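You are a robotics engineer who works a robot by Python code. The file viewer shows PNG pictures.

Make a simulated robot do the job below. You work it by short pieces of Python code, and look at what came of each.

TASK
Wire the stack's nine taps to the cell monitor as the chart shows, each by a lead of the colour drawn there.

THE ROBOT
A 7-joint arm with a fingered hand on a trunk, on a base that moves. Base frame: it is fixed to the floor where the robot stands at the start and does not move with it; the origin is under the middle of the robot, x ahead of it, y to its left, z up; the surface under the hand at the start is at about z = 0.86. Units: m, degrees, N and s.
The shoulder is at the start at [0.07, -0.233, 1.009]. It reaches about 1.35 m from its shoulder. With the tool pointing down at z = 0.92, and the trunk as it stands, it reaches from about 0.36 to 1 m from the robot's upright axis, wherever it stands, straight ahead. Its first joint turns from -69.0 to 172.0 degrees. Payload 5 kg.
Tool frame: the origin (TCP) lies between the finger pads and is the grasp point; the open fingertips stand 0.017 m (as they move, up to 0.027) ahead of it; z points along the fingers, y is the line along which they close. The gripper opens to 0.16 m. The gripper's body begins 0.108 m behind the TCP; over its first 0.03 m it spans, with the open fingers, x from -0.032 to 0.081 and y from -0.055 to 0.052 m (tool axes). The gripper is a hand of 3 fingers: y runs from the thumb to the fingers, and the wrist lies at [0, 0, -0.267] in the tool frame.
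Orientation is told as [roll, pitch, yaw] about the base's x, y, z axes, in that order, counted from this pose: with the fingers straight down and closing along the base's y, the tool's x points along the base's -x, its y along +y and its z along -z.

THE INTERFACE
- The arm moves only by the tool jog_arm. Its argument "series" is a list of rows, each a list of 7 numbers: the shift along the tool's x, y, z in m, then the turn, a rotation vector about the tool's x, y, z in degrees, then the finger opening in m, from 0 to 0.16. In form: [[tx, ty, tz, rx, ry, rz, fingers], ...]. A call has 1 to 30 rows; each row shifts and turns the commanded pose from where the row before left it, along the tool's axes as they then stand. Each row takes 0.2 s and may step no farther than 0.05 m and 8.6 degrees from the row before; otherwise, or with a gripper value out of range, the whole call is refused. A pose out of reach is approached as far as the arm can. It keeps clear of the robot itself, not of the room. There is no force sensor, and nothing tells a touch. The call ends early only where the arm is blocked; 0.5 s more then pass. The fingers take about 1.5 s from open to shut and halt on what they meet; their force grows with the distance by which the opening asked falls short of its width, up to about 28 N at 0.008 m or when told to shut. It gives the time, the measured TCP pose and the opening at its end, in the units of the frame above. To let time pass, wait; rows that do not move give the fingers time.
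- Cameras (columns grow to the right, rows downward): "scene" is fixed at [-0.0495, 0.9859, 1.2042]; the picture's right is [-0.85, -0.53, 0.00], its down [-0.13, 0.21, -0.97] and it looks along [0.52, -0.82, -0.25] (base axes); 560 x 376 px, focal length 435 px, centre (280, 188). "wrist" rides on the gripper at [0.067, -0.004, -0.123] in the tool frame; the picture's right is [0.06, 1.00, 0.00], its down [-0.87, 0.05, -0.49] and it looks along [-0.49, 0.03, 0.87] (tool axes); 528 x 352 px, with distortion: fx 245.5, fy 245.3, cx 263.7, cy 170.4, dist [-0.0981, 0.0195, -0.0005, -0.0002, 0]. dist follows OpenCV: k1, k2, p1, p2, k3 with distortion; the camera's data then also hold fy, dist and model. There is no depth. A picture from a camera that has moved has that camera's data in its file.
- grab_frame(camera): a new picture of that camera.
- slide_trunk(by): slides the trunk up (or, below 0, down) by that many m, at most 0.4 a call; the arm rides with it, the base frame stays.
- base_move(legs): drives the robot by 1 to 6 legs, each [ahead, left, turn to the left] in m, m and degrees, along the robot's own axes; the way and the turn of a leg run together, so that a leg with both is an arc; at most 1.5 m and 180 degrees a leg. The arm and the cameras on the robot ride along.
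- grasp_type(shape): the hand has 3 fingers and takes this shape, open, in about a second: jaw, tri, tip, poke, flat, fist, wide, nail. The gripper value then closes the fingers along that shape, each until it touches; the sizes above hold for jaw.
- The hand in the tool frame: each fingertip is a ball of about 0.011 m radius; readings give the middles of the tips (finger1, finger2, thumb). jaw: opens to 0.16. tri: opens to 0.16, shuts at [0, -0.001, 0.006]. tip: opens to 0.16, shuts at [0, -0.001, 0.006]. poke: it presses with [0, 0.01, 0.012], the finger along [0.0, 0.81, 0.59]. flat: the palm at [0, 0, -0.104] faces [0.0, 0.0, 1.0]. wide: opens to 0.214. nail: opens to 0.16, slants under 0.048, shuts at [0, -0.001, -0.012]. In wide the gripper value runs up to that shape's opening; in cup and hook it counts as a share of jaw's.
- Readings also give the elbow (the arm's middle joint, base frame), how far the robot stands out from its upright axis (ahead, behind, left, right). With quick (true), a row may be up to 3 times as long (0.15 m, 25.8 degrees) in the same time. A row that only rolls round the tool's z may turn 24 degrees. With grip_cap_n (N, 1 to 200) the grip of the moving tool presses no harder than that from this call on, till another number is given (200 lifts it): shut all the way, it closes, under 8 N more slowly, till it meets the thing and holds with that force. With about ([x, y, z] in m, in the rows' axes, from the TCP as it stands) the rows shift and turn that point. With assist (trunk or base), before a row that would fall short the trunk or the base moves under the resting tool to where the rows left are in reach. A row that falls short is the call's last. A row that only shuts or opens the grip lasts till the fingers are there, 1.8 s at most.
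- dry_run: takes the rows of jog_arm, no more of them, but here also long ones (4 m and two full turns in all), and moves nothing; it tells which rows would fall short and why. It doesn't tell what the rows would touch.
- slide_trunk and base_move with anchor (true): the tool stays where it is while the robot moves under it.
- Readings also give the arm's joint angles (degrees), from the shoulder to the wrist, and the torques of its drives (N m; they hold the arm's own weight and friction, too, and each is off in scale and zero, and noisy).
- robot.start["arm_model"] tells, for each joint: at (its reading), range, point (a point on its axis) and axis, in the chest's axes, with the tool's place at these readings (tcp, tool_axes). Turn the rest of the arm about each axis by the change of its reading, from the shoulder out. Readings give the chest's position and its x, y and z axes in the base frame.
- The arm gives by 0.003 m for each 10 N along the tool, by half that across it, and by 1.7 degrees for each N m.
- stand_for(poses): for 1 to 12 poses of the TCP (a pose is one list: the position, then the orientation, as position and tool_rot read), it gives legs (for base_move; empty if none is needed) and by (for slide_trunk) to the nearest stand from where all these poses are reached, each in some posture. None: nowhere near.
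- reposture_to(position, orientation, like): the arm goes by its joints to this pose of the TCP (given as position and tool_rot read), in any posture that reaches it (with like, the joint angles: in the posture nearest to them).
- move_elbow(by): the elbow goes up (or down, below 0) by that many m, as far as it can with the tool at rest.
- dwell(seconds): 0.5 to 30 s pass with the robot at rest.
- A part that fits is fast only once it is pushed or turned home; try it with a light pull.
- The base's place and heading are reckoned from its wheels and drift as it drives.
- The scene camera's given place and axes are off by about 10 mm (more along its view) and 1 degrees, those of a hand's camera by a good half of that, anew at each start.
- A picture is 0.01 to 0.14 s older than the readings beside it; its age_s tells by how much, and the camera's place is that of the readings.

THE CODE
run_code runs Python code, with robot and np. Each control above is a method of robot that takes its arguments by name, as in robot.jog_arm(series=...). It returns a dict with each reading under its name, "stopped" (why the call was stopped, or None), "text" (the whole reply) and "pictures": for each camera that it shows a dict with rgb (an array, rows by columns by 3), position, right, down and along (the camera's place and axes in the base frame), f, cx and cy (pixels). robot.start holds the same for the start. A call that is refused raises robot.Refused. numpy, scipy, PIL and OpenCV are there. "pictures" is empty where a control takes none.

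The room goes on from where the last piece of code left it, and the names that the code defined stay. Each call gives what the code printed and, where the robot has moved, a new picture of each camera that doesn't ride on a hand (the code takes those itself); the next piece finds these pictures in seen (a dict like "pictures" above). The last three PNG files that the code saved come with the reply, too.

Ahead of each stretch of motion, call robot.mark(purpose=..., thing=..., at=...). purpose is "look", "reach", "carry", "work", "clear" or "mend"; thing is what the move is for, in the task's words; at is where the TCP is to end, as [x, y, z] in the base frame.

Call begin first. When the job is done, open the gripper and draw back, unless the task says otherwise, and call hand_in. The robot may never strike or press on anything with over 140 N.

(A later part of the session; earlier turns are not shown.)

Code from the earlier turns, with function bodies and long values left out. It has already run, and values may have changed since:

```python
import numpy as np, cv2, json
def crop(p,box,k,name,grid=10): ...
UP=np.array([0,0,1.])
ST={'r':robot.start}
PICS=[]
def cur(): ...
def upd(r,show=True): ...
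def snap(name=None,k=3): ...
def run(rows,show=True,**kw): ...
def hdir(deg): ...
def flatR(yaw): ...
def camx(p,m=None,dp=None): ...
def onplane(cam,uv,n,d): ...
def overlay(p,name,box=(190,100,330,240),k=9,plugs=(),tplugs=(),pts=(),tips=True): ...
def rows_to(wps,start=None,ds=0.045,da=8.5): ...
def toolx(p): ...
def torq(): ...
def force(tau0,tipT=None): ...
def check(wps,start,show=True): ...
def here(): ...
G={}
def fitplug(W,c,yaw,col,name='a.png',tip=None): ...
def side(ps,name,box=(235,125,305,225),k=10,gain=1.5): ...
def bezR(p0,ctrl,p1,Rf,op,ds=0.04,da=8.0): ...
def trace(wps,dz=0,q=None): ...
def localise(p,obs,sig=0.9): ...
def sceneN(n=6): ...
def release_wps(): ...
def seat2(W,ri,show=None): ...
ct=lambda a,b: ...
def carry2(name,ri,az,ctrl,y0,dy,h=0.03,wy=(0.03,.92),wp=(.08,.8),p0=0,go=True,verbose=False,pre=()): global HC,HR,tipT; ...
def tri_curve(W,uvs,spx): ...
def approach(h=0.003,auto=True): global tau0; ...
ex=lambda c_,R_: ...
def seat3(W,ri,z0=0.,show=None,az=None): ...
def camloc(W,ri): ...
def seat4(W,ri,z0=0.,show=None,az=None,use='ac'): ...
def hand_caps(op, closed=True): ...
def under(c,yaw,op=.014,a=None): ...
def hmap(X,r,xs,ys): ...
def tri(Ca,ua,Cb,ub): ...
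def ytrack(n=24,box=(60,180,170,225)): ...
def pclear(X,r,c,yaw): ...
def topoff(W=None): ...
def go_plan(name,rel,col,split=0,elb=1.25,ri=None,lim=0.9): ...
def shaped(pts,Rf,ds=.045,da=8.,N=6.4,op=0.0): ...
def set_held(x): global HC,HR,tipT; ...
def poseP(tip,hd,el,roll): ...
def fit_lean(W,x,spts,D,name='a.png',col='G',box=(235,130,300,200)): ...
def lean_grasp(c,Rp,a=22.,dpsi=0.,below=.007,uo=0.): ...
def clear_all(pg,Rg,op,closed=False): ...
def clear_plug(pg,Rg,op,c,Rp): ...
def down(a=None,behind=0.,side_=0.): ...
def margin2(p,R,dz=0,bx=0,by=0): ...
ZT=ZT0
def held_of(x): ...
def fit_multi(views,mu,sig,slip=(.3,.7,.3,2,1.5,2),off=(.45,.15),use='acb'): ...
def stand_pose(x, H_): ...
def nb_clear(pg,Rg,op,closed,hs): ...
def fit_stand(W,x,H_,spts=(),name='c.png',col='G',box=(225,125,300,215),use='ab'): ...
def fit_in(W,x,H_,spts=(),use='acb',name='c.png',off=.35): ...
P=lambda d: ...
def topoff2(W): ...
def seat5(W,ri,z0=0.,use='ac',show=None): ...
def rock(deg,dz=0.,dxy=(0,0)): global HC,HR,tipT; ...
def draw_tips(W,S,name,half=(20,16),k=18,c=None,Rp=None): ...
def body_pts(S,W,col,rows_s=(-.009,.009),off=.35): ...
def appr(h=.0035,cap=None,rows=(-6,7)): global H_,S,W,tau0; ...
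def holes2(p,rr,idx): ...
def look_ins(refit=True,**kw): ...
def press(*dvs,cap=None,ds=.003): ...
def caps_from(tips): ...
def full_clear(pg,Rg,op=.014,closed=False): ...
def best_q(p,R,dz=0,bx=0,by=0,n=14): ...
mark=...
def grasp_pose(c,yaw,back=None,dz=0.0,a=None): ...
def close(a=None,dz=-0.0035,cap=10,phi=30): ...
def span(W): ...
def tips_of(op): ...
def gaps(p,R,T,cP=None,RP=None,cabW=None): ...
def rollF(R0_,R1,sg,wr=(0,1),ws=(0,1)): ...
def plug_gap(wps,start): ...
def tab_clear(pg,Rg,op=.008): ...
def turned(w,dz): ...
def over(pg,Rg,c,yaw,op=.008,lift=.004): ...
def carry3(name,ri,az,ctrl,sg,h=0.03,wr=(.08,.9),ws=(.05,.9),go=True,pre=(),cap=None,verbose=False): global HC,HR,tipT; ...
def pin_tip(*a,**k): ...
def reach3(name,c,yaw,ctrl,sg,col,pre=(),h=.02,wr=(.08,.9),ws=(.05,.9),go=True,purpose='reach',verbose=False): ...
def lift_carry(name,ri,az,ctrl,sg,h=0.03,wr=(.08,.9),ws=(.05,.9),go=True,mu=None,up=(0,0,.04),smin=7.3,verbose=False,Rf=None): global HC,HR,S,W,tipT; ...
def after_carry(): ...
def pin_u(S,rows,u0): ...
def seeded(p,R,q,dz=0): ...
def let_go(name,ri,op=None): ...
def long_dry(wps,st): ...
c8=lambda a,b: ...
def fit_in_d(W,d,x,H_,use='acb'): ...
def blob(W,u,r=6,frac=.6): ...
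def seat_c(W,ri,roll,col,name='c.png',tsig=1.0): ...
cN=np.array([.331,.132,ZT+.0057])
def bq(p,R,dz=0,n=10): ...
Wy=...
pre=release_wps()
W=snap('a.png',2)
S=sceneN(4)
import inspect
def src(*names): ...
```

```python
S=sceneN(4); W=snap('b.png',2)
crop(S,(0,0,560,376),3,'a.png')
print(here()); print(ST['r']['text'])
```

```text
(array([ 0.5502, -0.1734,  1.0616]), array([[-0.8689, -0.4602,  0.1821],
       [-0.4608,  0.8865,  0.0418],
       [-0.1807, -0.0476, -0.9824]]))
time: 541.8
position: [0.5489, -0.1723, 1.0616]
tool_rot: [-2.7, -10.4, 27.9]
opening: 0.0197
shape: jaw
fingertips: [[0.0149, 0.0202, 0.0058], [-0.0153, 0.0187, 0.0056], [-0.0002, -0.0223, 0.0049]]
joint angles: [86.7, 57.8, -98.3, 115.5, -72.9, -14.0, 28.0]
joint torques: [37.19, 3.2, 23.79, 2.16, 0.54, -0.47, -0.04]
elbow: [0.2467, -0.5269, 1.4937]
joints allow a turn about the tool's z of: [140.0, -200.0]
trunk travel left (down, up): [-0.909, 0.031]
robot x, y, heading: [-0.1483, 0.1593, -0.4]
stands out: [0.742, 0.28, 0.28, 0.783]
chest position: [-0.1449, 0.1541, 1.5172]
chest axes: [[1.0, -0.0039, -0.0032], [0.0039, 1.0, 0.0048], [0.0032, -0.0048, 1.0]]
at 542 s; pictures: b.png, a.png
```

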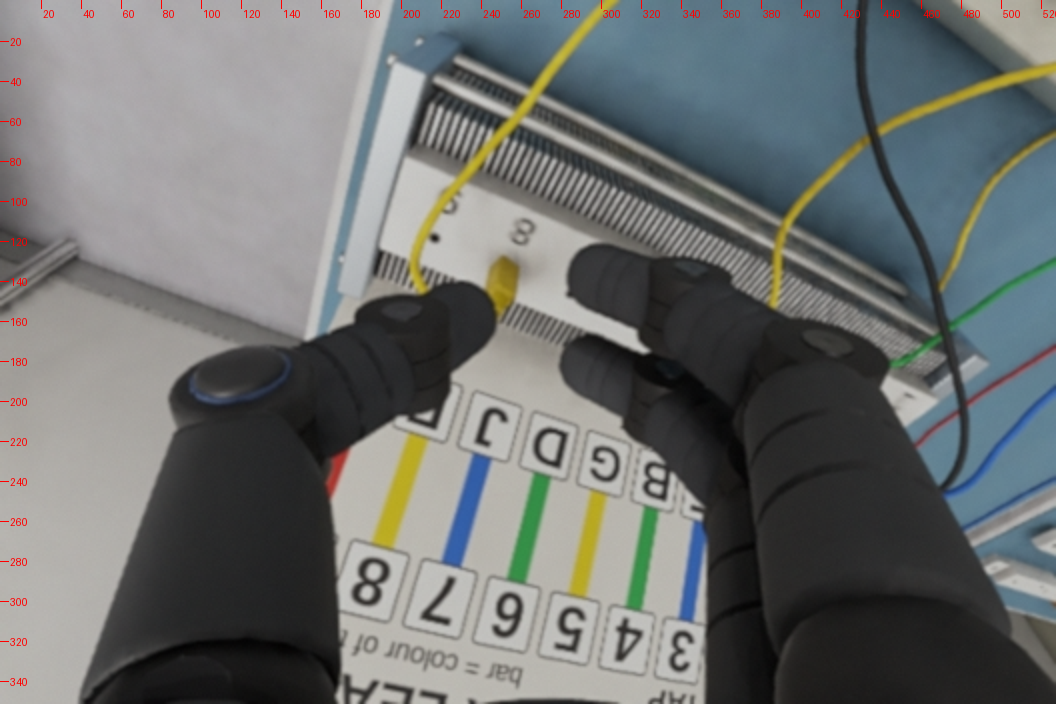

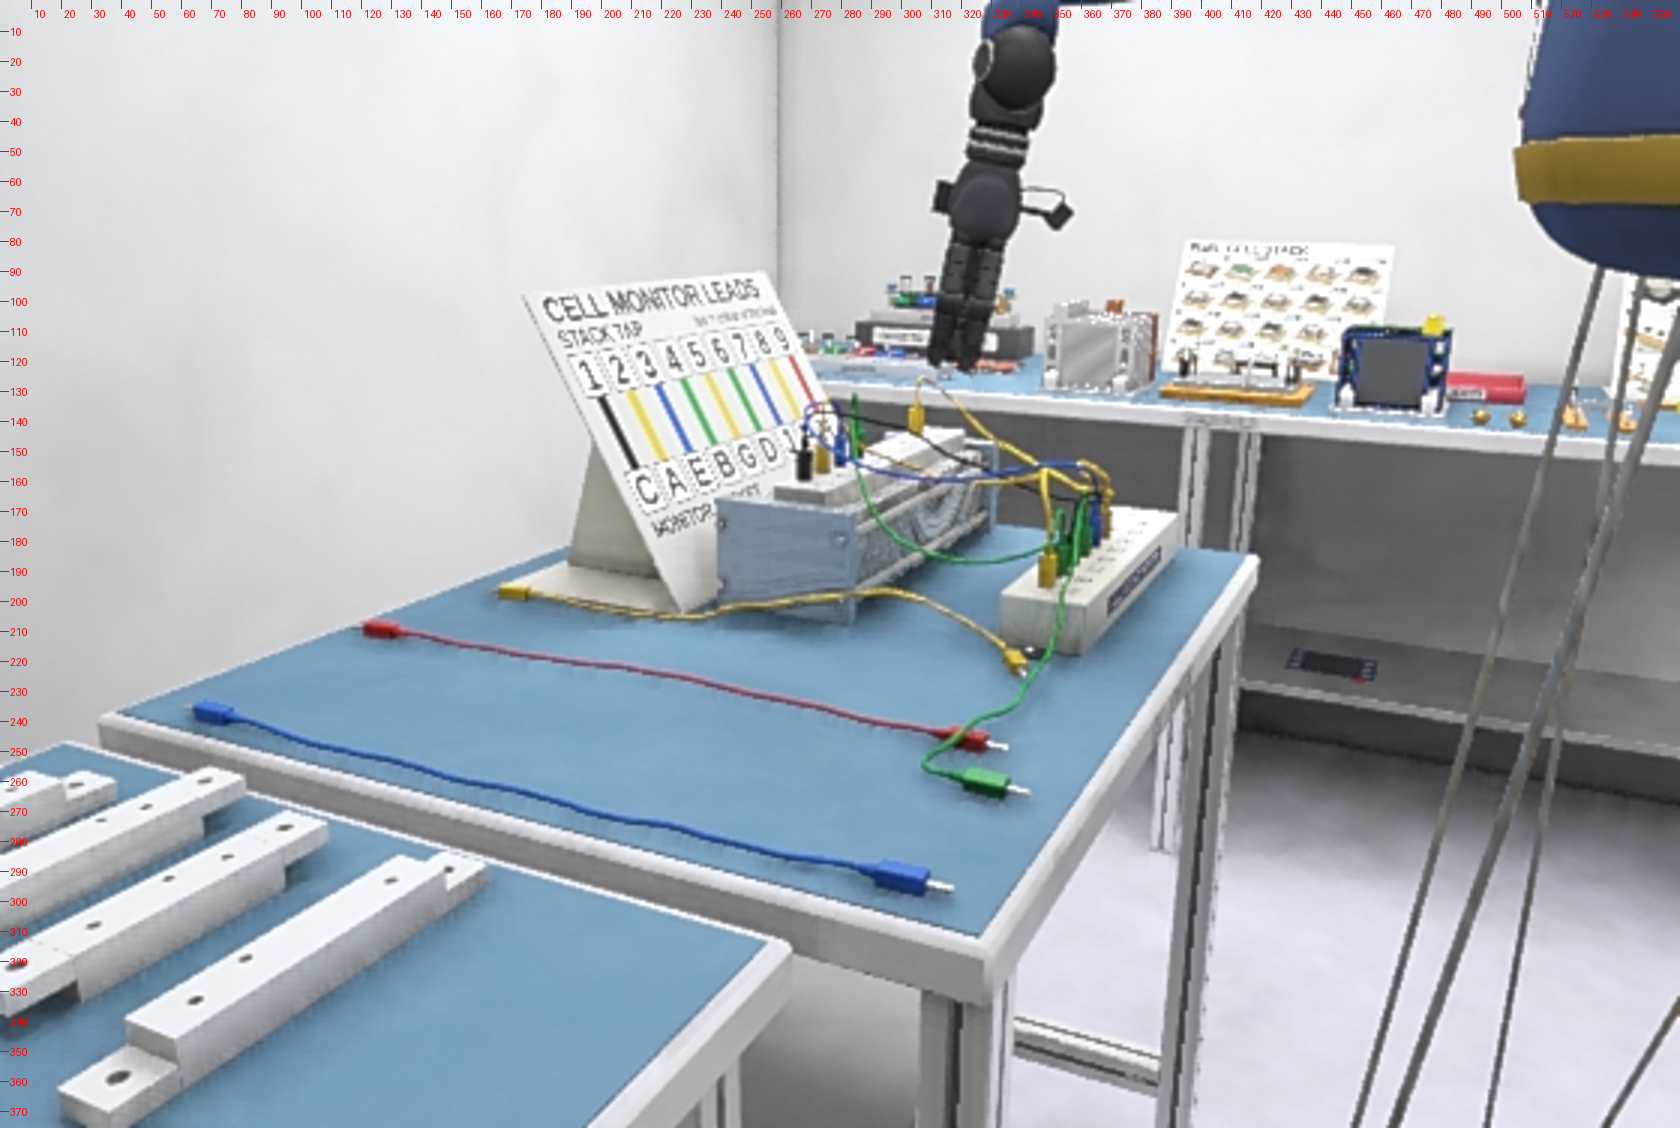

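```python
crop(S,(290,150,400,280),9,'a.png'); crop(S,(110,170,300,225),7,'c.png')
for c in ([.72,.235],[.70,.24],[.68,.25],[.66,.255],[.70,.26]):
    print(c,[(yaw,{k:v for k,v in full_clear(*grasp_pose(np.array(c),yaw)).items() if k in('stack','chart')}) for yaw in(5,-5,-15,-25)])
```

```text
[0.72, 0.235] [(5, {'stack': 48, 'chart': -9}), (-5, {'stack': 58, 'chart': 1}), (-15, {'stack': 67, 'chart': 9}), (-25, {'stack': 73, 'chart': 15})]
[0.7, 0.24] [(5, {'stack': 48, 'chart': -6}), (-5, {'stack': 57, 'chart': 1}), (-15, {'stack': 63, 'chart': 6}), (-25, {'stack': 68, 'chart': 14})]
[0.68, 0.25] [(5, {'stack': 54, 'chart': 2}), (-5, {'stack': 61, 'chart': 9}), (-15, {'stack': 66, 'chart': 17}), (-25, {'stack': 73, 'chart': 27})]
[0.66, 0.255] [(5, {'stack': 57, 'chart': 11}), (-5, {'stack': 62, 'chart': 20}), (-15, {'stack': 69, 'chart': 29}), (-25, {'stack': 78, 'chart': 38})]
[0.7, 0.26] [(5, {'stack': 67, 'chart': 14}), (-5, {'stack': 76, 'chart': 20}), (-15, {'stack': 81, 'chart': 26}), (-25, {'stack': 87, 'chart': 34})]
at 542 s; pictures: a.png, c.png
```

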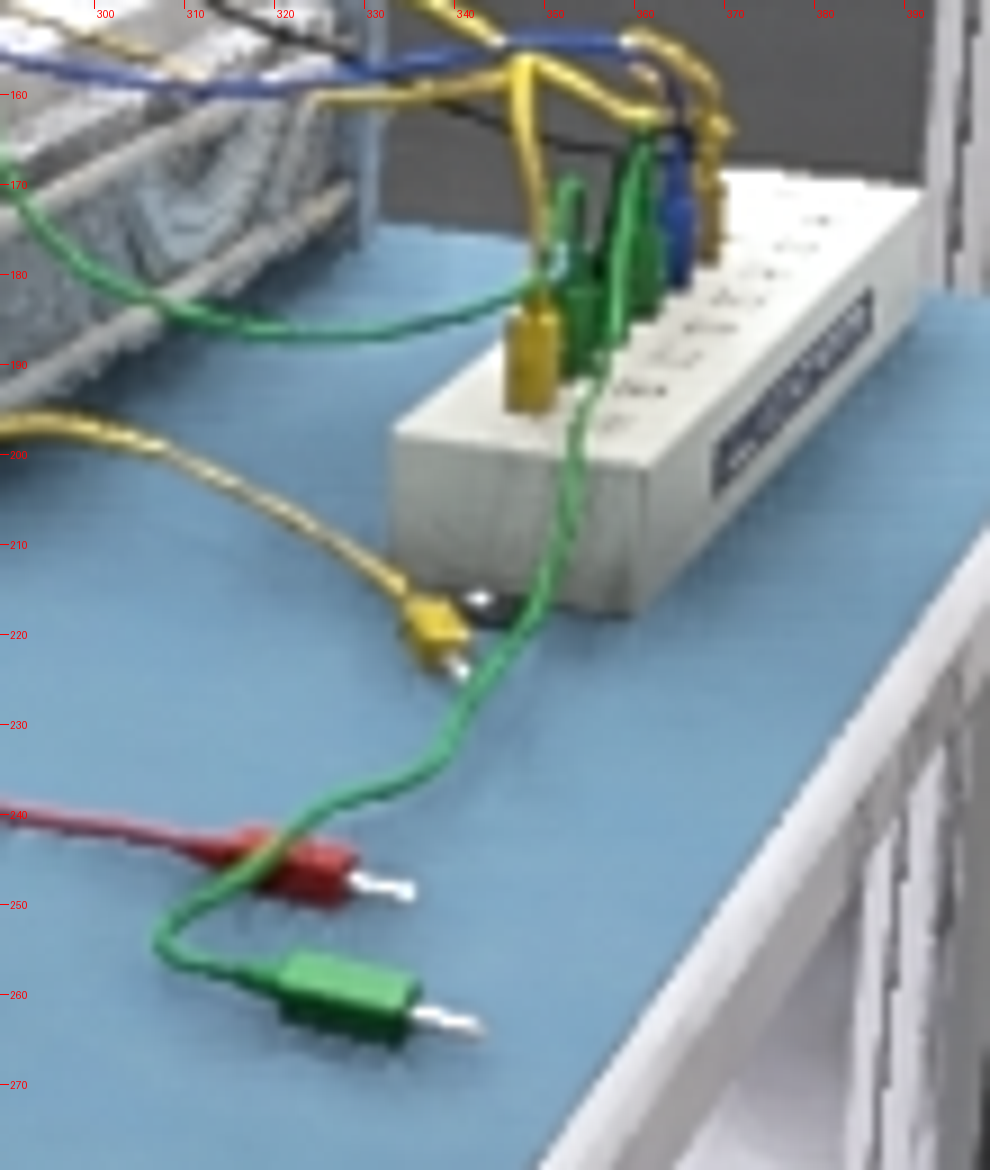

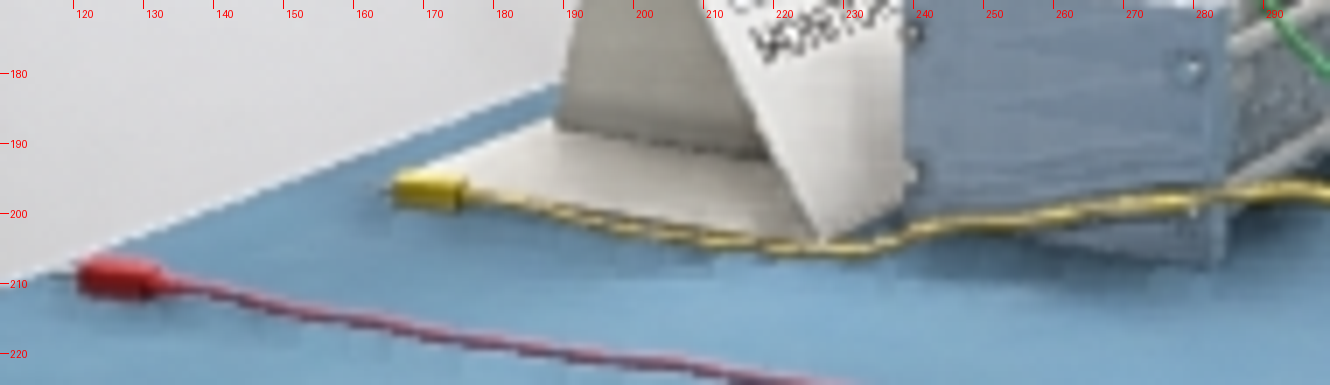

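```python
def vertR(yaw): x=hdir(yaw); z=-UP; return np.array([x,np.cross(z,x),z]).T
cY=np.array([.3305,.132,ZT+.0057]); Rv=vertR(128.7)
st=here(); pp=cY+[.010,.010,0]; pp[2]=ZT+.055
wps=bezR(st[0],[st[0]+[-.01,.02,.09],pp+[.03,.02,.30],pp+[.012,.02,.10]],pp,rollF(st[1],Rv,0,(.05,.8),(.05,.8)),.022,da=8.3)
check(wps,st); print(plug_gap(wps,st)); trace(wps); rows=rows_to(wps,start=st,ds=.0499,da=8.59)
print(len(rows),robot.dry_run(series=rows+rows_to([(np.r_[cY[:2],ZT-.002],Rv,.022)],start=(pp,Rv)))['text'].split('\n')[0])
```

```text
{'stack': (0.09, 'f2P'), 'mon': (0.034, 'th'), 'chart': (0.173, 'th'), 'table': (0.039, 'f1')} ik 0.0 [  83.   19. -117.  121.  -67.  -20.  150.]
(0.049, 14)
[ 0.55 -0.17  1.08] [ 89.  57. -99. 117. -74. -13.  30.] el [ 0.25 -0.53  1.5 ] 0.0
[ 0.53 -0.14  1.1 ] [  91.   55. -100.  119.  -76.  -11.   41.] el [ 0.27 -0.52  1.52] 0.0
[ 0.51 -0.11  1.12] [  94.   53. -101.  122.  -77.   -9.   54.] el [ 0.29 -0.5   1.53] 0.0
[ 0.5  -0.07  1.13] [  96.   49. -102.  124.  -78.   -8.   67.] el [ 0.31 -0.48  1.55] 0.0
[ 0.48 -0.04  1.14] [  98.   46. -104.  126.  -77.   -6.   81.] el [ 0.34 -0.46  1.57] 0.0
[ 0.46 -0.01  1.14] [ 100.   41. -106.  128.  -77.   -5.   94.] el [ 0.36 -0.43  1.58] 0.0
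[0.44 0.03 1.13] [ 101.   37. -108.  129.  -75.   -5.  106.] el [ 0.38 -0.39  1.59] 0.0
[0.42 0.06 1.12] [ 101.   33. -109.  130.  -74.   -5.  119.] el [ 0.41 -0.35  1.6 ] 0.0
[0.4  0.09 1.1 ] [ 100.   28. -110.  130.  -73.   -6.  130.] el [ 0.43 -0.32  1.59] 0.0
[0.38 0.12 1.08] [  98.   25. -112.  129.  -71.   -7.  141.] el [ 0.44 -0.28  1.58] 0.0
[0.37 0.13 1.05] [  96.   22. -113.  128.  -70.   -9.  149.] el [ 0.45 -0.26  1.55] 0.0
[0.36 0.14 1.01] [  93.   20. -115.  126.  -69.  -12.  155.] el [ 0.46 -0.24  1.52] 0.0
[0.35 0.15 0.97] [  89.   19. -116.  124.  -68.  -15.  154.] el [ 0.46 -0.23  1.49] 0.0
[0.34 0.15 0.93] [  86.   19. -117.  122.  -67.  -19.  152.] el [ 0.46 -0.23  1.46] 0.0
[0.34 0.14 0.92] [  83.   19. -118.  121.  -67.  -20.  150.] el [ 0.46 -0.24  1.44] 0.0
15 every row is in reach
at 542 s; pictures: scene
```

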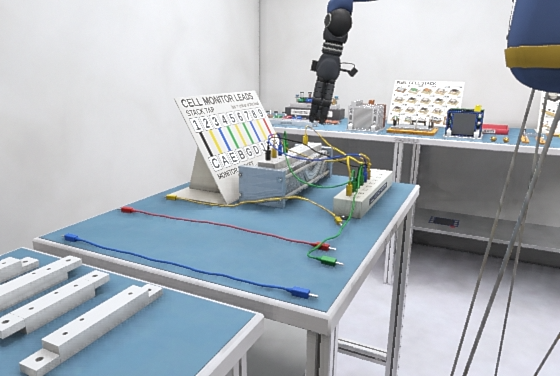

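```python
mark('reach','near plug of the second yellow lead',np.r_[cY[:2],ZT])
r=upd(robot.grasp_type(shape='nail')); print(r['fingertips'],r['shape'])
pp[2]=ZT+.06
wps=bezR(st[0],[st[0]+[-.01,.02,.09],pp+[.03,.02,.30],pp+[.012,.02,.10]],pp,rollF(st[1],Rv,0,(.05,.8),(.05,.8)),.022,da=8.3)
r=run(rows_to(wps,start=st,ds=.0499,da=8.59),grip_cap_n=10); print(r['fingertips'])
W=snap('b.png',2); S=sceneN(2); crop(S,(280,120,400,260),8,'a.png')
```

```text
t 542.7 stop None p [0.549, -0.1726, 1.0614] rot [-2.7, -10.1, 28.0] op 0.16 q [86.7, 57.8, -98.3, 115.6, -73.1, -13.9, 28.1]
[[0.0152, 0.0891, 0.0076], [-0.0148, 0.0873, 0.0078], [-0.0001, -0.0904, 0.0062]] nail
t 546.2 stop None p [0.3397, 0.1412, 0.919] rot [-0.3, 0.0, -51.1] op 0.0226 q [85.2, 18.8, -119.3, 122.1, -65.9, -19.8, 151.1]
[[0.015, 0.0213, -0.0119], [-0.0152, 0.0211, -0.0109], [0.0, -0.0228, -0.0135]]
at 546 s; pictures: scene, b.png, a.png
```

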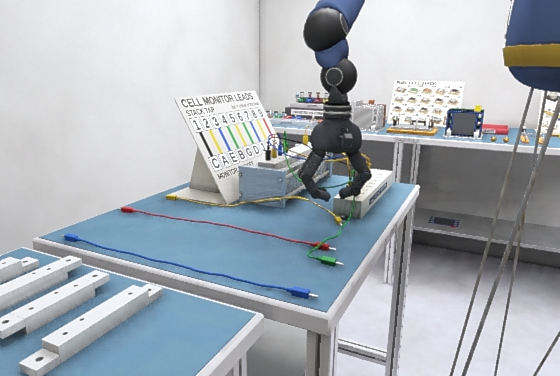

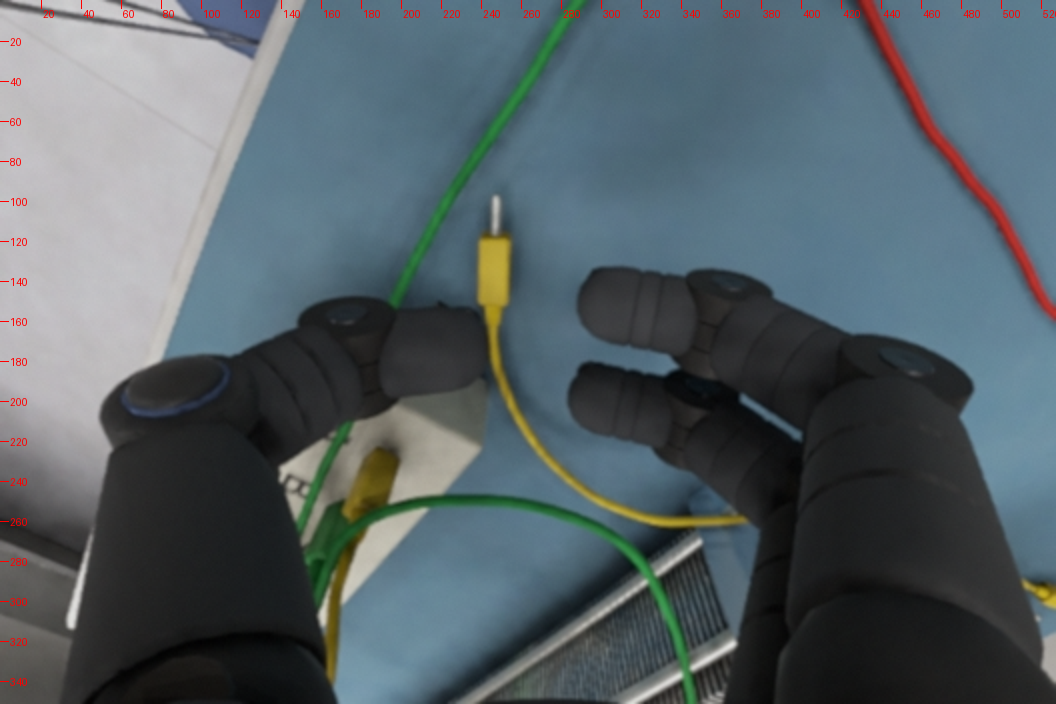

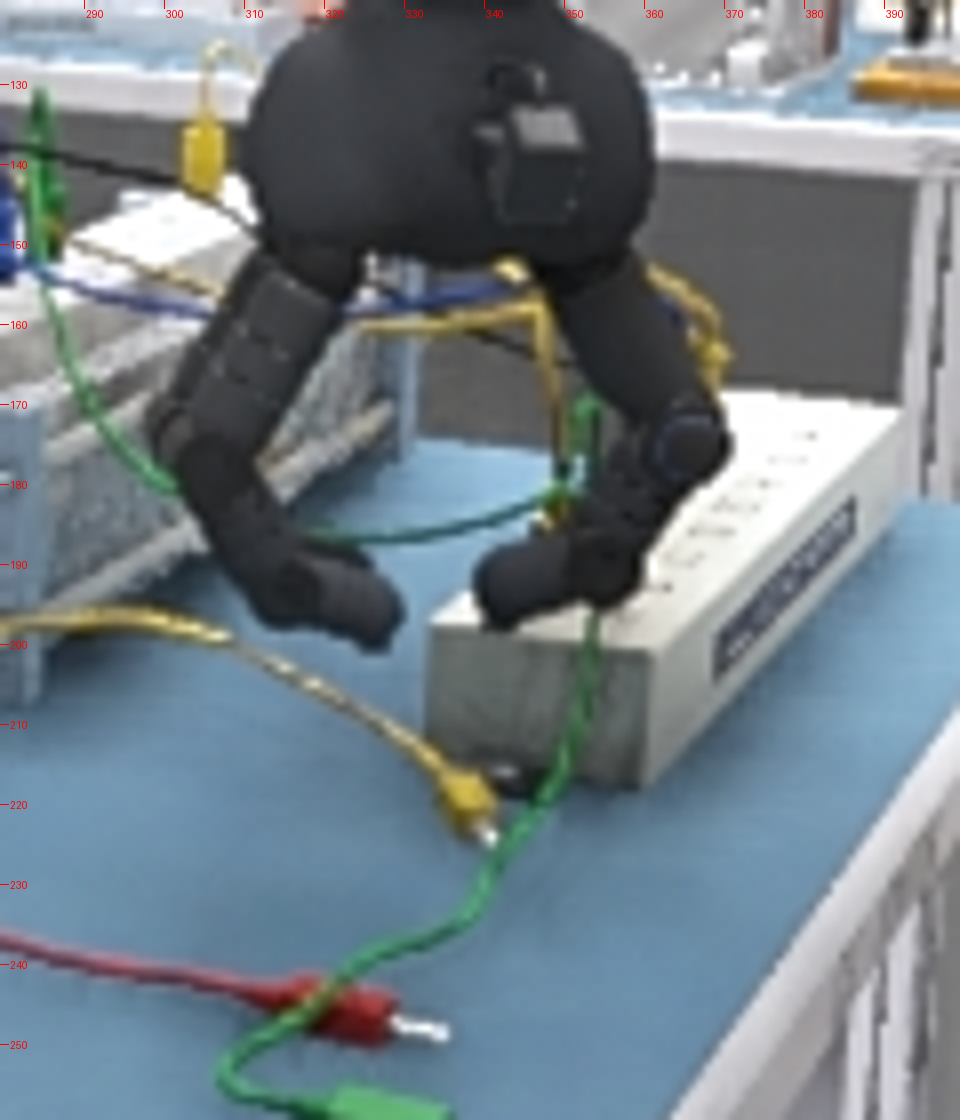

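```python
G['col']='Y'; G['notip']=False; fitplug(W,cY,128.7,'Y','c.png'); cY=G['c'].copy(); Rv=vertR(G['yaw'])
t,R=here(); G['t0']=torq(); pg=np.r_[cY[:2],ZT+.006]+Rv[:,1]*.0007
r=run(rows_to([(pg+Rv[:,1]*.004+[0,0,.02],Rv,.022,.02),(pg,Rv,.022,.011)],start=(t,R))); print(force(G['t0']).round(1),r['fingertips'])
W=snap('b.png',2); S=sceneN(2); crop(S,(300,170,380,240),12,'a.png'); fitplug(W,cY,G['yaw'],'Y','c.png'); t,R=toolx(W); print((G['c']-t)@R*1e3)
```

```text
plug [0.3301 0.1314 0.8663] 129.1 57 rms 0.28 tip [247.6236  97.5228]
t 547.3 stop None p [0.3346, 0.1317, 0.8684] rot [-0.3, 0.0, -51.1] op 0.0226 q [80.8, 19.5, -121.1, 118.9, -63.6, -23.6, 147.1]
[ 0.1 -0.1  1.6] [[0.015, 0.0213, -0.0119], [-0.0152, 0.0211, -0.0109], [0.0, -0.0228, -0.0135]]
plug [0.3322 0.1278 0.8663] 129.0 74 rms 1.16 tip [261.2318 112.6781]
[-1.5355 -3.1031  2.7094]
at 547 s; pictures: scene, b.png, a.png, c.png
```

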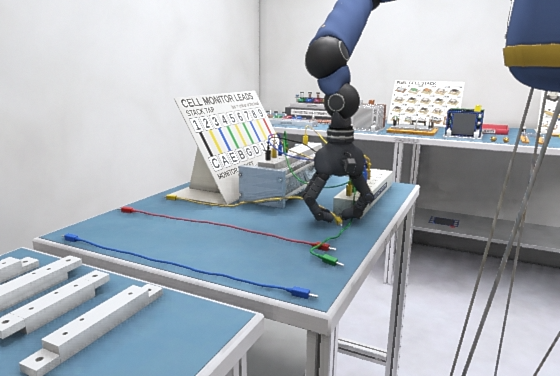

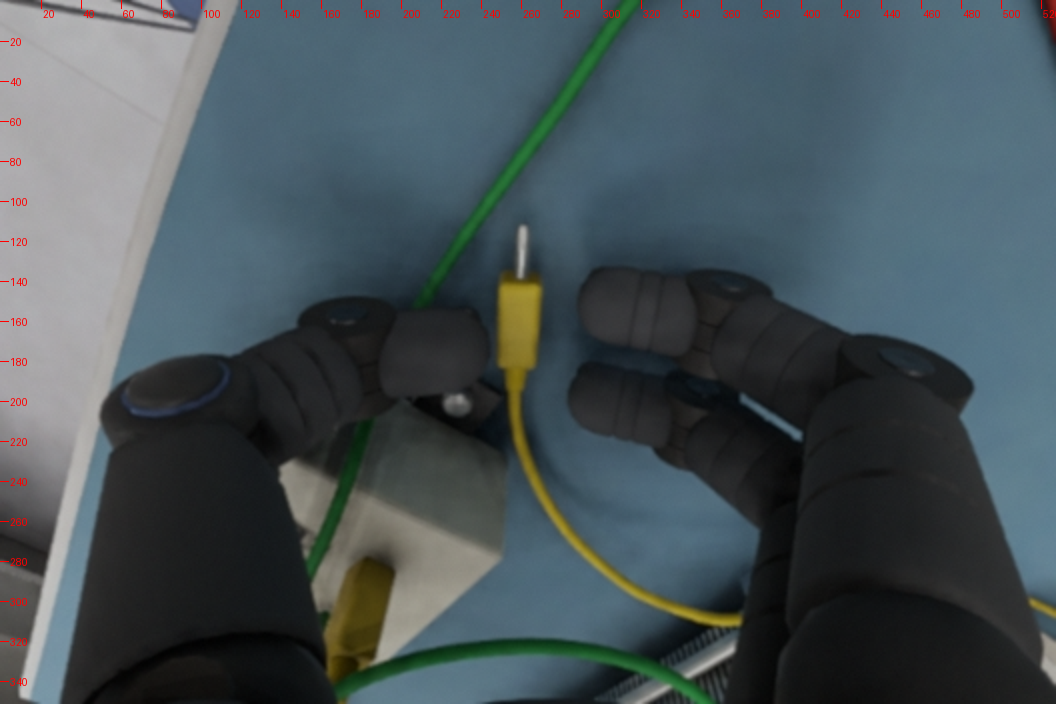

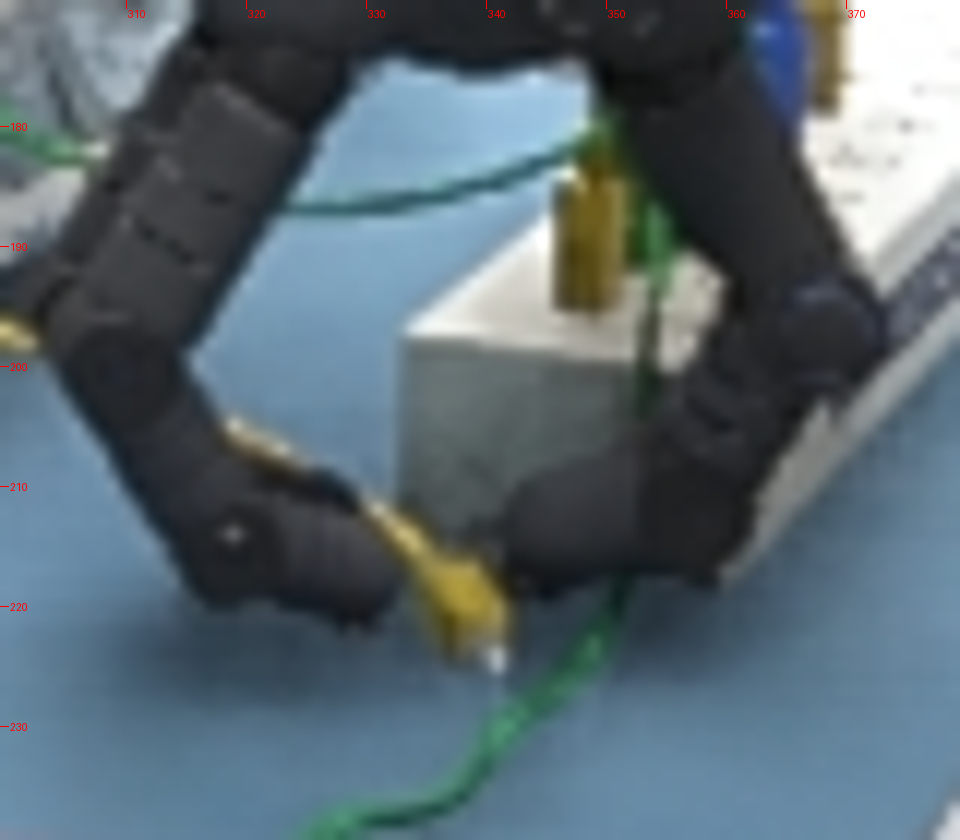

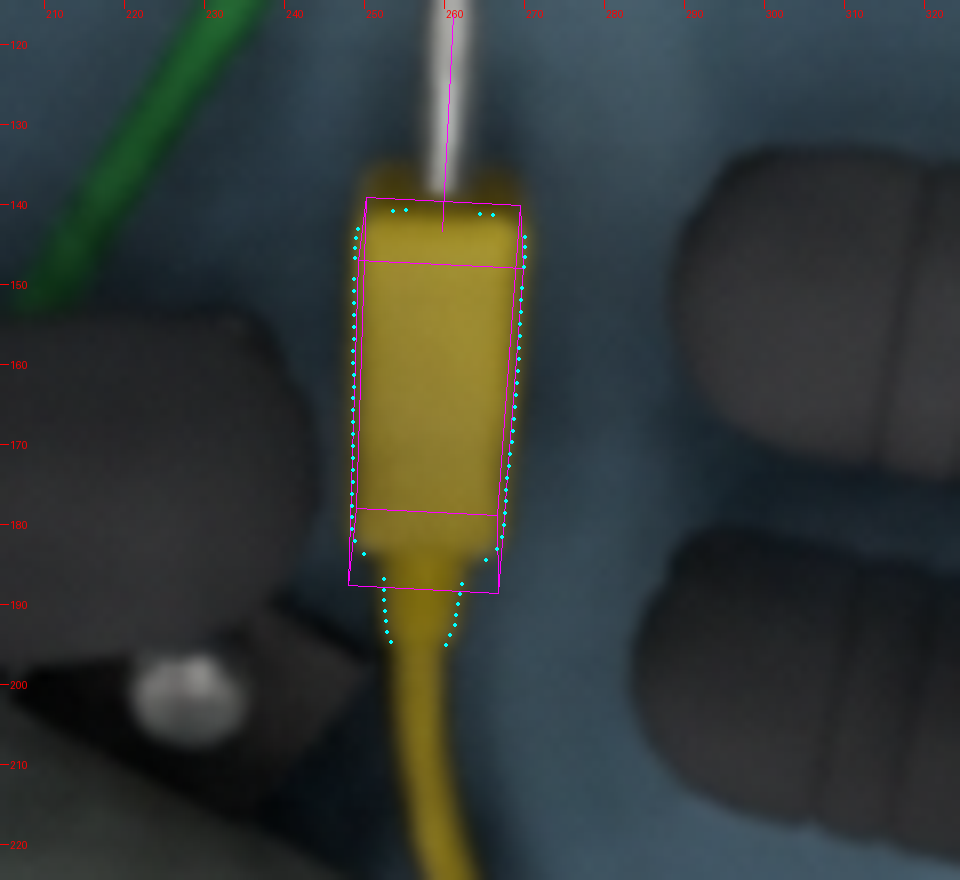

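```python
print(toolx(W)[0],cur()[0],pg,ST['r']['text'])
C=camx(W); a_,b_=onplane(C,[(258,183.5),(261.2,112.7)],UP,ZT+.0114)[0],onplane(C,[(258,183.5),(261.2,112.7)],UP,ZT+.0057)[1]; print(a_,b_,np.linalg.norm((a_-b_)[:2]))
G['col']='Y'; fitplug(W,b_-hdir(129)*.0295,129,'Y','c.png'); print((G['c']-t)@R*1e3)
```

```text
[0.3336 0.131  0.869 ] [0.3346 0.1317 0.8684] [0.3306 0.1318 0.8666] time: 547.3
position: [0.3346, 0.1317, 0.8684]
tool_rot: [-0.3, 0.0, -51.1]
opening: 0.0226
shape: nail
fingertips: [[0.015, 0.0213, -0.0119], [-0.0152, 0.0211, -0.0109], [0.0, -0.0228, -0.0135]]
joint angles: [80.8, 19.5, -121.1, 118.9, -63.6, -23.6, 147.1]
joint torques: [42.14, 2.03, 18.47, 6.14, 0.1, -0.28, -0.02]
elbow: [0.4456, -0.2309, 1.4111]
joints allow a turn about the tool's z of: [30.0, -320.0]
trunk travel left (down, up): [-0.909, 0.031]
robot x, y, heading: [-0.1482, 0.1593, -0.4]
stands out: [0.695, 0.28, 0.28, 0.483]
chest position: [-0.1429, 0.1574, 1.5189]
chest axes: [[1.0, -0.004, -0.0044], [0.004, 1.0, 0.0026], [0.0044, -0.0026, 1.0]]
[0.3387 0.1201 0.872 ] [0.3122 0.1522 0.8663] 0.04165365672670781
plug [0.3322 0.1278 0.8663] 129.0 74 rms 1.16 tip [261.2326 112.661 ]
[-1.5452 -3.1021  2.7095]
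at 547 s; pictures: c.png
```

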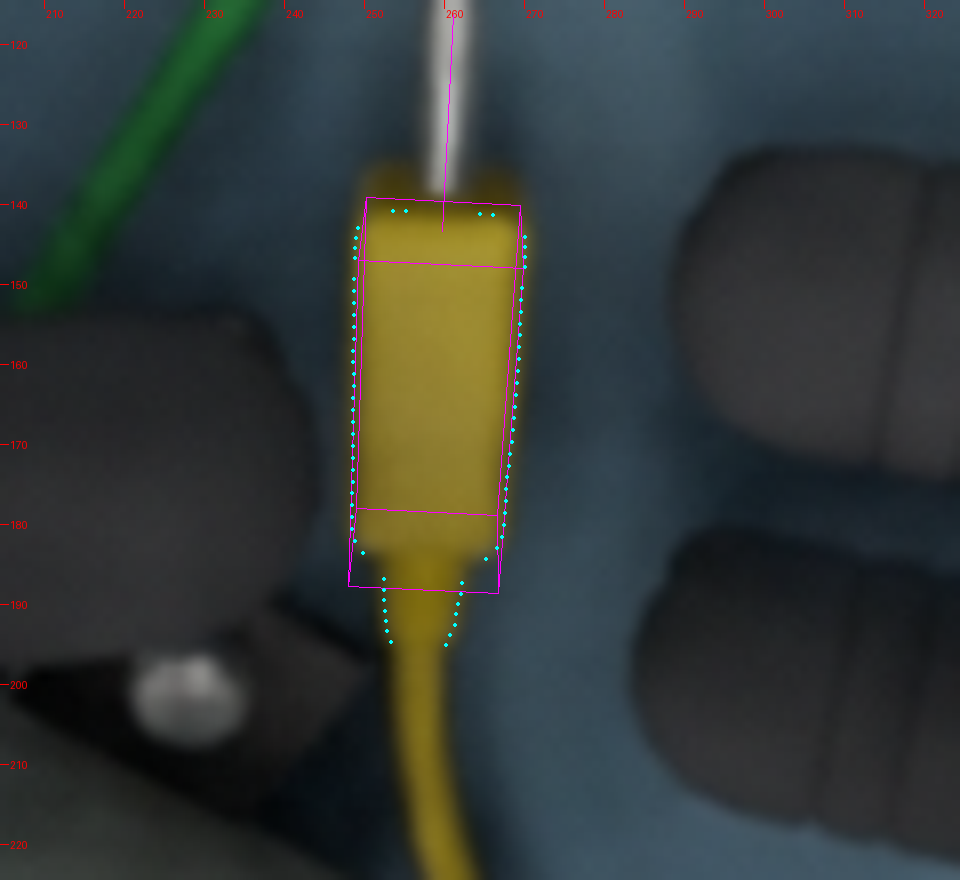

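```python
t,R=here(); p1=t+R@np.array([.003,-.0024,.004]); p2=p1-[0,0,.005]
r=run(rows_to([(p1,R,.022,.006),(p2,R,.022,.005)],start=(t,R))); F=force(G['t0']); print(F.round(1),r['fingertips'])
W=snap('b.png',2); S=sceneN(2); crop(S,(300,170,380,240),12,'a.png')
```

```text
t 548.3 stop None p [0.3303, 0.1327, 0.8602] rot [-0.4, 0.0, -51.0] op 0.0228 q [80.0, 19.3, -121.3, 118.5, -63.3, -24.3, 146.9]
[ 0.6 -0.7  3. ] [[0.015, 0.0213, -0.0119], [-0.0152, 0.0211, -0.0109], [0.0, -0.0228, -0.0135]]
at 548 s; pictures: scene, b.png, a.png
```

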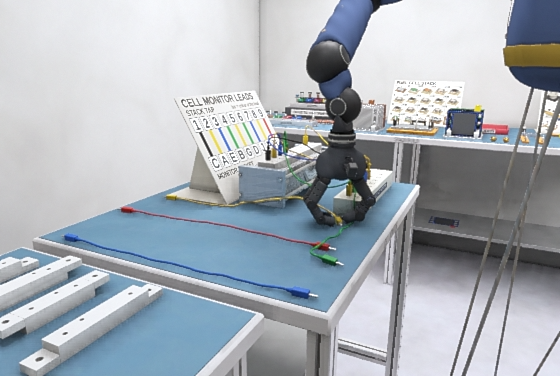

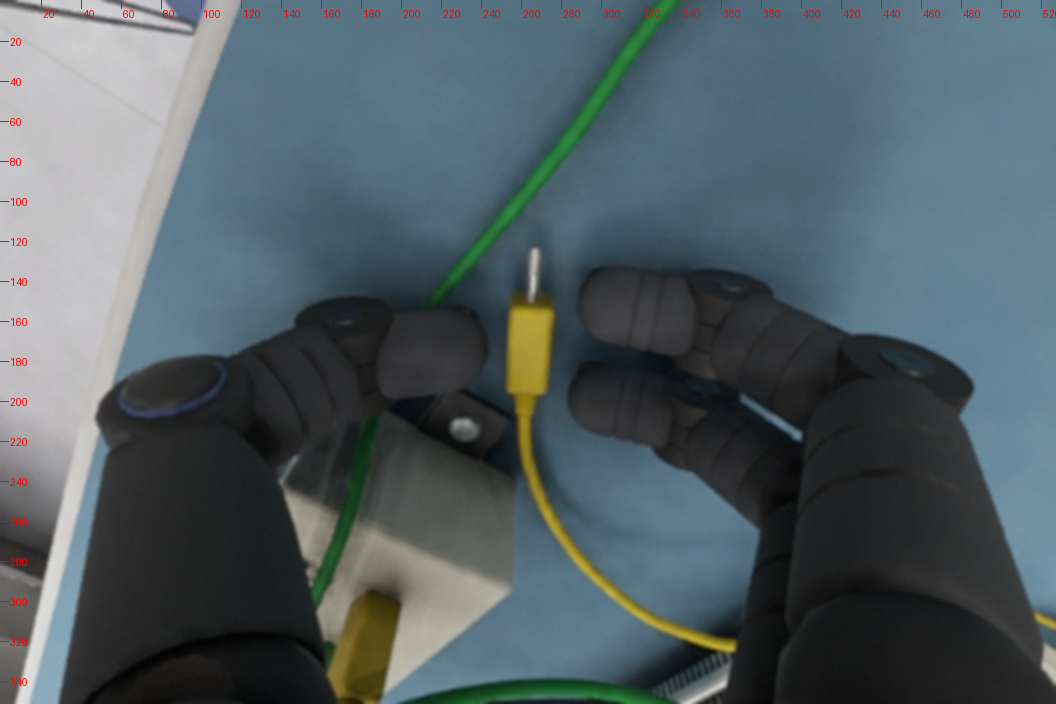

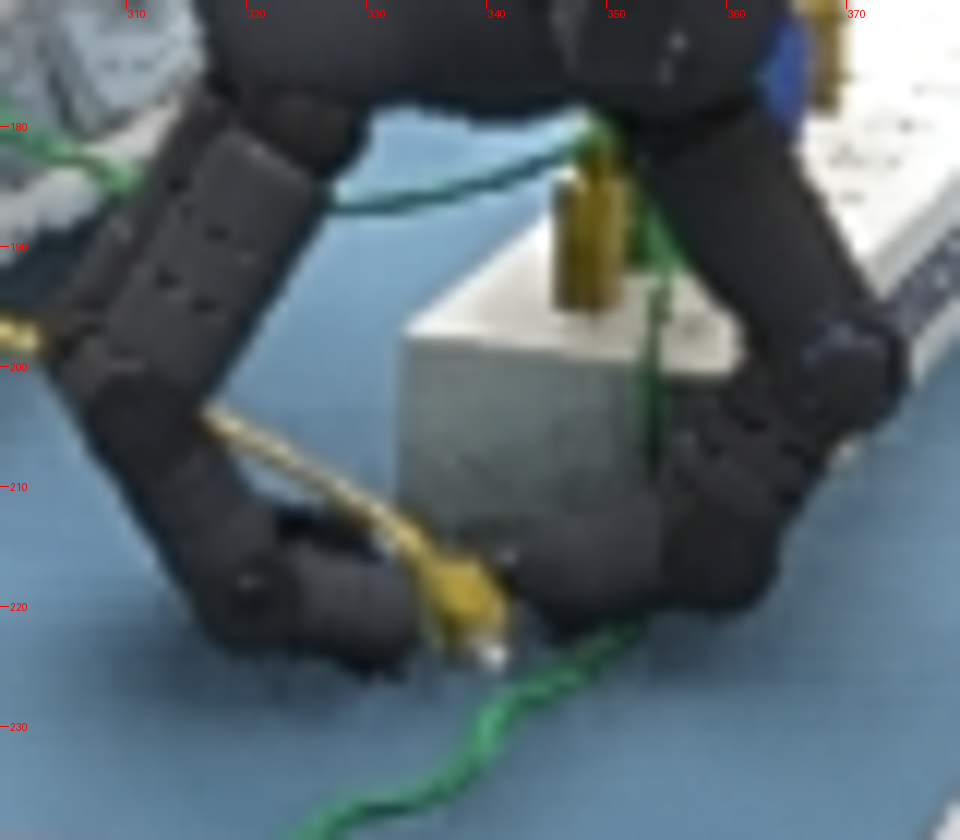

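```python
t,R=here(); p1=t-[0,0,.0012]
r=run(rows_to([(p1,R,.022),(p1,R,0.0)],start=(t,R)),grip_cap_n=5); print(force(G['t0']).round(1),r['fingertips']); Wc=snap()
mark('carry','second yellow lead, drawn into the open',[.25,.2,ZT])
r=run(rows_to([(p1+[0,0,.024],R,0.0,.0081)],start=(p1,R))); print(r['fingertips'])
W=snap('b.png',2); S=sceneN(2); crop(S,(300,170,380,240),12,'a.png'); side([Wc,W],'c.png',box=(220,110,310,230),k=7)
```

```text
t 549.6 stop None p [0.3304, 0.1328, 0.8601] rot [-0.3, 0.0, -51.1] op 0.0077 q [79.9, 19.4, -121.3, 118.5, -63.3, -24.4, 146.9]
[-0.  -0.7  2.5] [[0.0148, 0.0128, -0.0126], [-0.0152, 0.0128, -0.0116], [-0.0003, -0.0166, -0.013]]
t 550.6 stop None p [0.3298, 0.1335, 0.8816] rot [-0.2, 0.0, -51.1] op 0.0072 q [81.8, 19.5, -120.8, 120.4, -64.2, -23.3, 148.6]
[[0.0148, 0.0131, -0.0111], [-0.0152, 0.0128, -0.0116], [-0.0003, -0.0166, -0.013]]
at 551 s; pictures: scene, b.png, a.png, c.png
```

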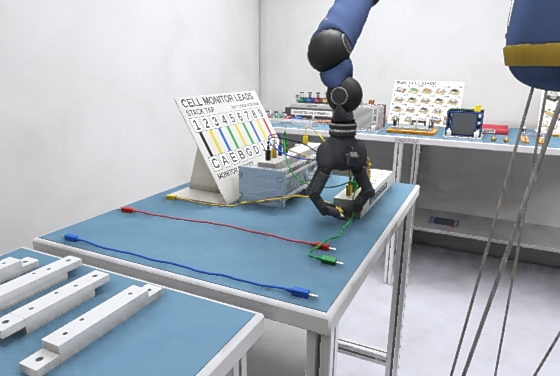

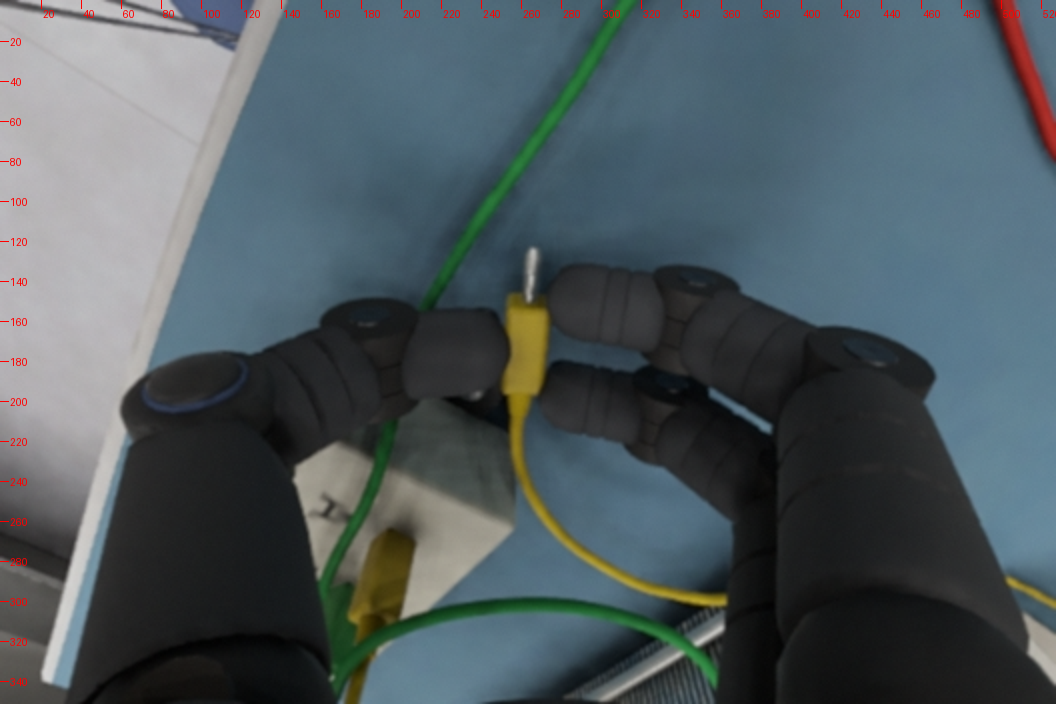

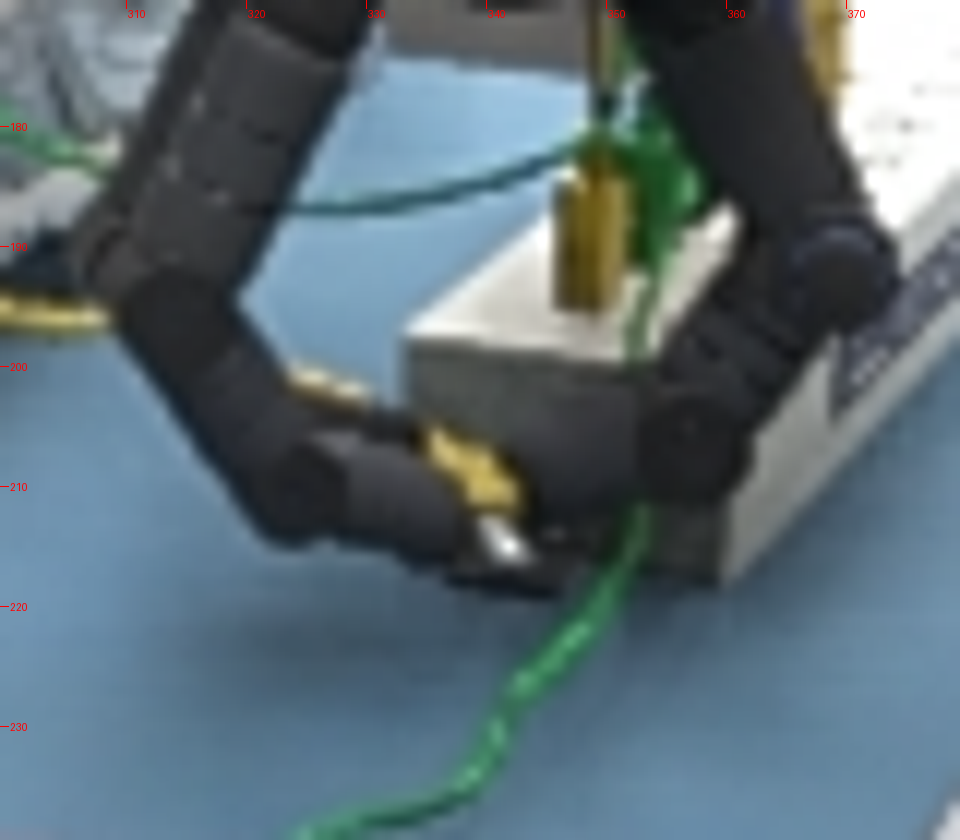

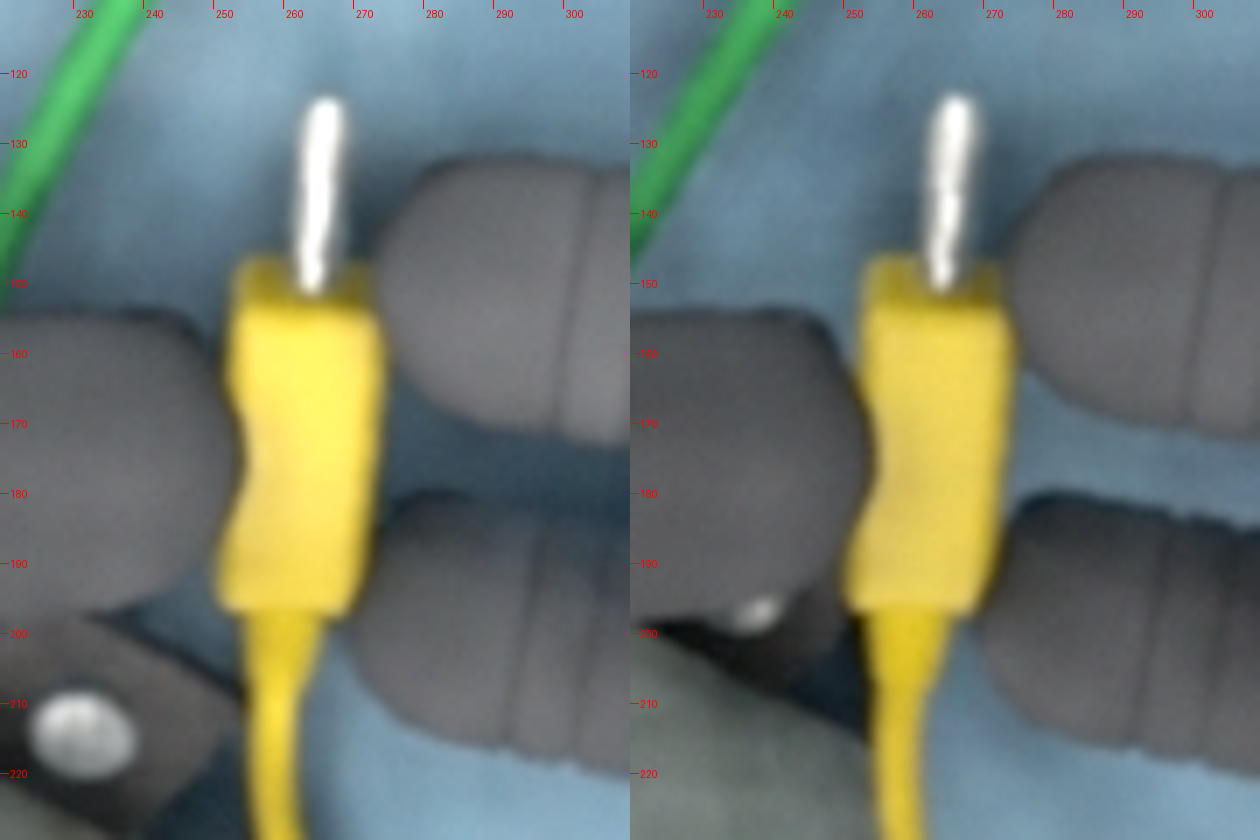

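```python
st=here(); pe=np.array([.245,.455,.905]); Re=vertR(155)
wps=bezR(st[0],[st[0]+[-.005,.04,.03],pe+[.07,-.06,.005]],pe,rollF(st[1],Re,0,(.05,.9)),0.0,ds=.033); q=trace(wps)
rows=rows_to(wps,start=st,ds=.0499,da=8.59); d=robot.dry_run(series=rows)['text'].split('\n')[0]; print(d)
if 'every row' in d:
    r=run(rows); W=snap('b.png',2); S=sceneN(3); crop(S,(110,160,390,310),6,'a.png')
```

```text
[0.33 0.15 0.89] [  81.   19. -119.  120.  -66.  -23.  150.] el [ 0.45 -0.23  1.41] 0.0
[0.33 0.18 0.9 ] [  80.   16. -117.  119.  -68.  -22.  150.] el [ 0.46 -0.2   1.41] 0.0
[0.32 0.21 0.9 ] [  80.   12. -116.  118.  -69.  -21.  149.] el [ 0.47 -0.17  1.41] 0.0
[0.32 0.24 0.9 ] [  80.    9. -115.  116.  -70.  -20.  148.] el [ 0.47 -0.13  1.41] 0.0
[0.31 0.27 0.91] [  80.    6. -114.  114.  -71.  -19.  147.] el [ 0.47 -0.1   1.41] 0.0
[0.31 0.3  0.91] [  80.    2. -114.  112.  -71.  -18.  146.] el [ 0.47 -0.07  1.41] 0.0
[0.3  0.33 0.91] [  80.   -1. -114.  110.  -71.  -17.  145.] el [ 0.47 -0.04  1.41] 0.0
[0.3  0.36 0.91] [  80.   -4. -113.  108.  -71.  -17.  143.] el [ 0.47 -0.    1.4 ] 0.0
[0.29 0.39 0.91] [  79.   -7. -113.  106.  -72.  -16.  141.] el [0.46 0.03 1.4 ] 0.0
[0.27 0.42 0.91] [  79.  -10. -113.  104.  -72.  -15.  140.] el [0.46 0.06 1.4 ] 0.0
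[0.26 0.44 0.91] [  78.  -13. -113.  102.  -73.  -15.  140.] el [0.45 0.09 1.4 ] 0.0
[0.24 0.46 0.9 ] [  78.  -15. -113.  101.  -73.  -15.  141.] el [0.44 0.1  1.39] 0.0
every row is in reach
t 554.1 stop None p [0.2459, 0.4563, 0.9029] rot [0.2, -0.2, -25.0] op 0.0072 q [79.8, -15.5, -114.7, 102.1, -70.6, -14.6, 142.1]
at 554 s; pictures: scene, b.png, a.png
```

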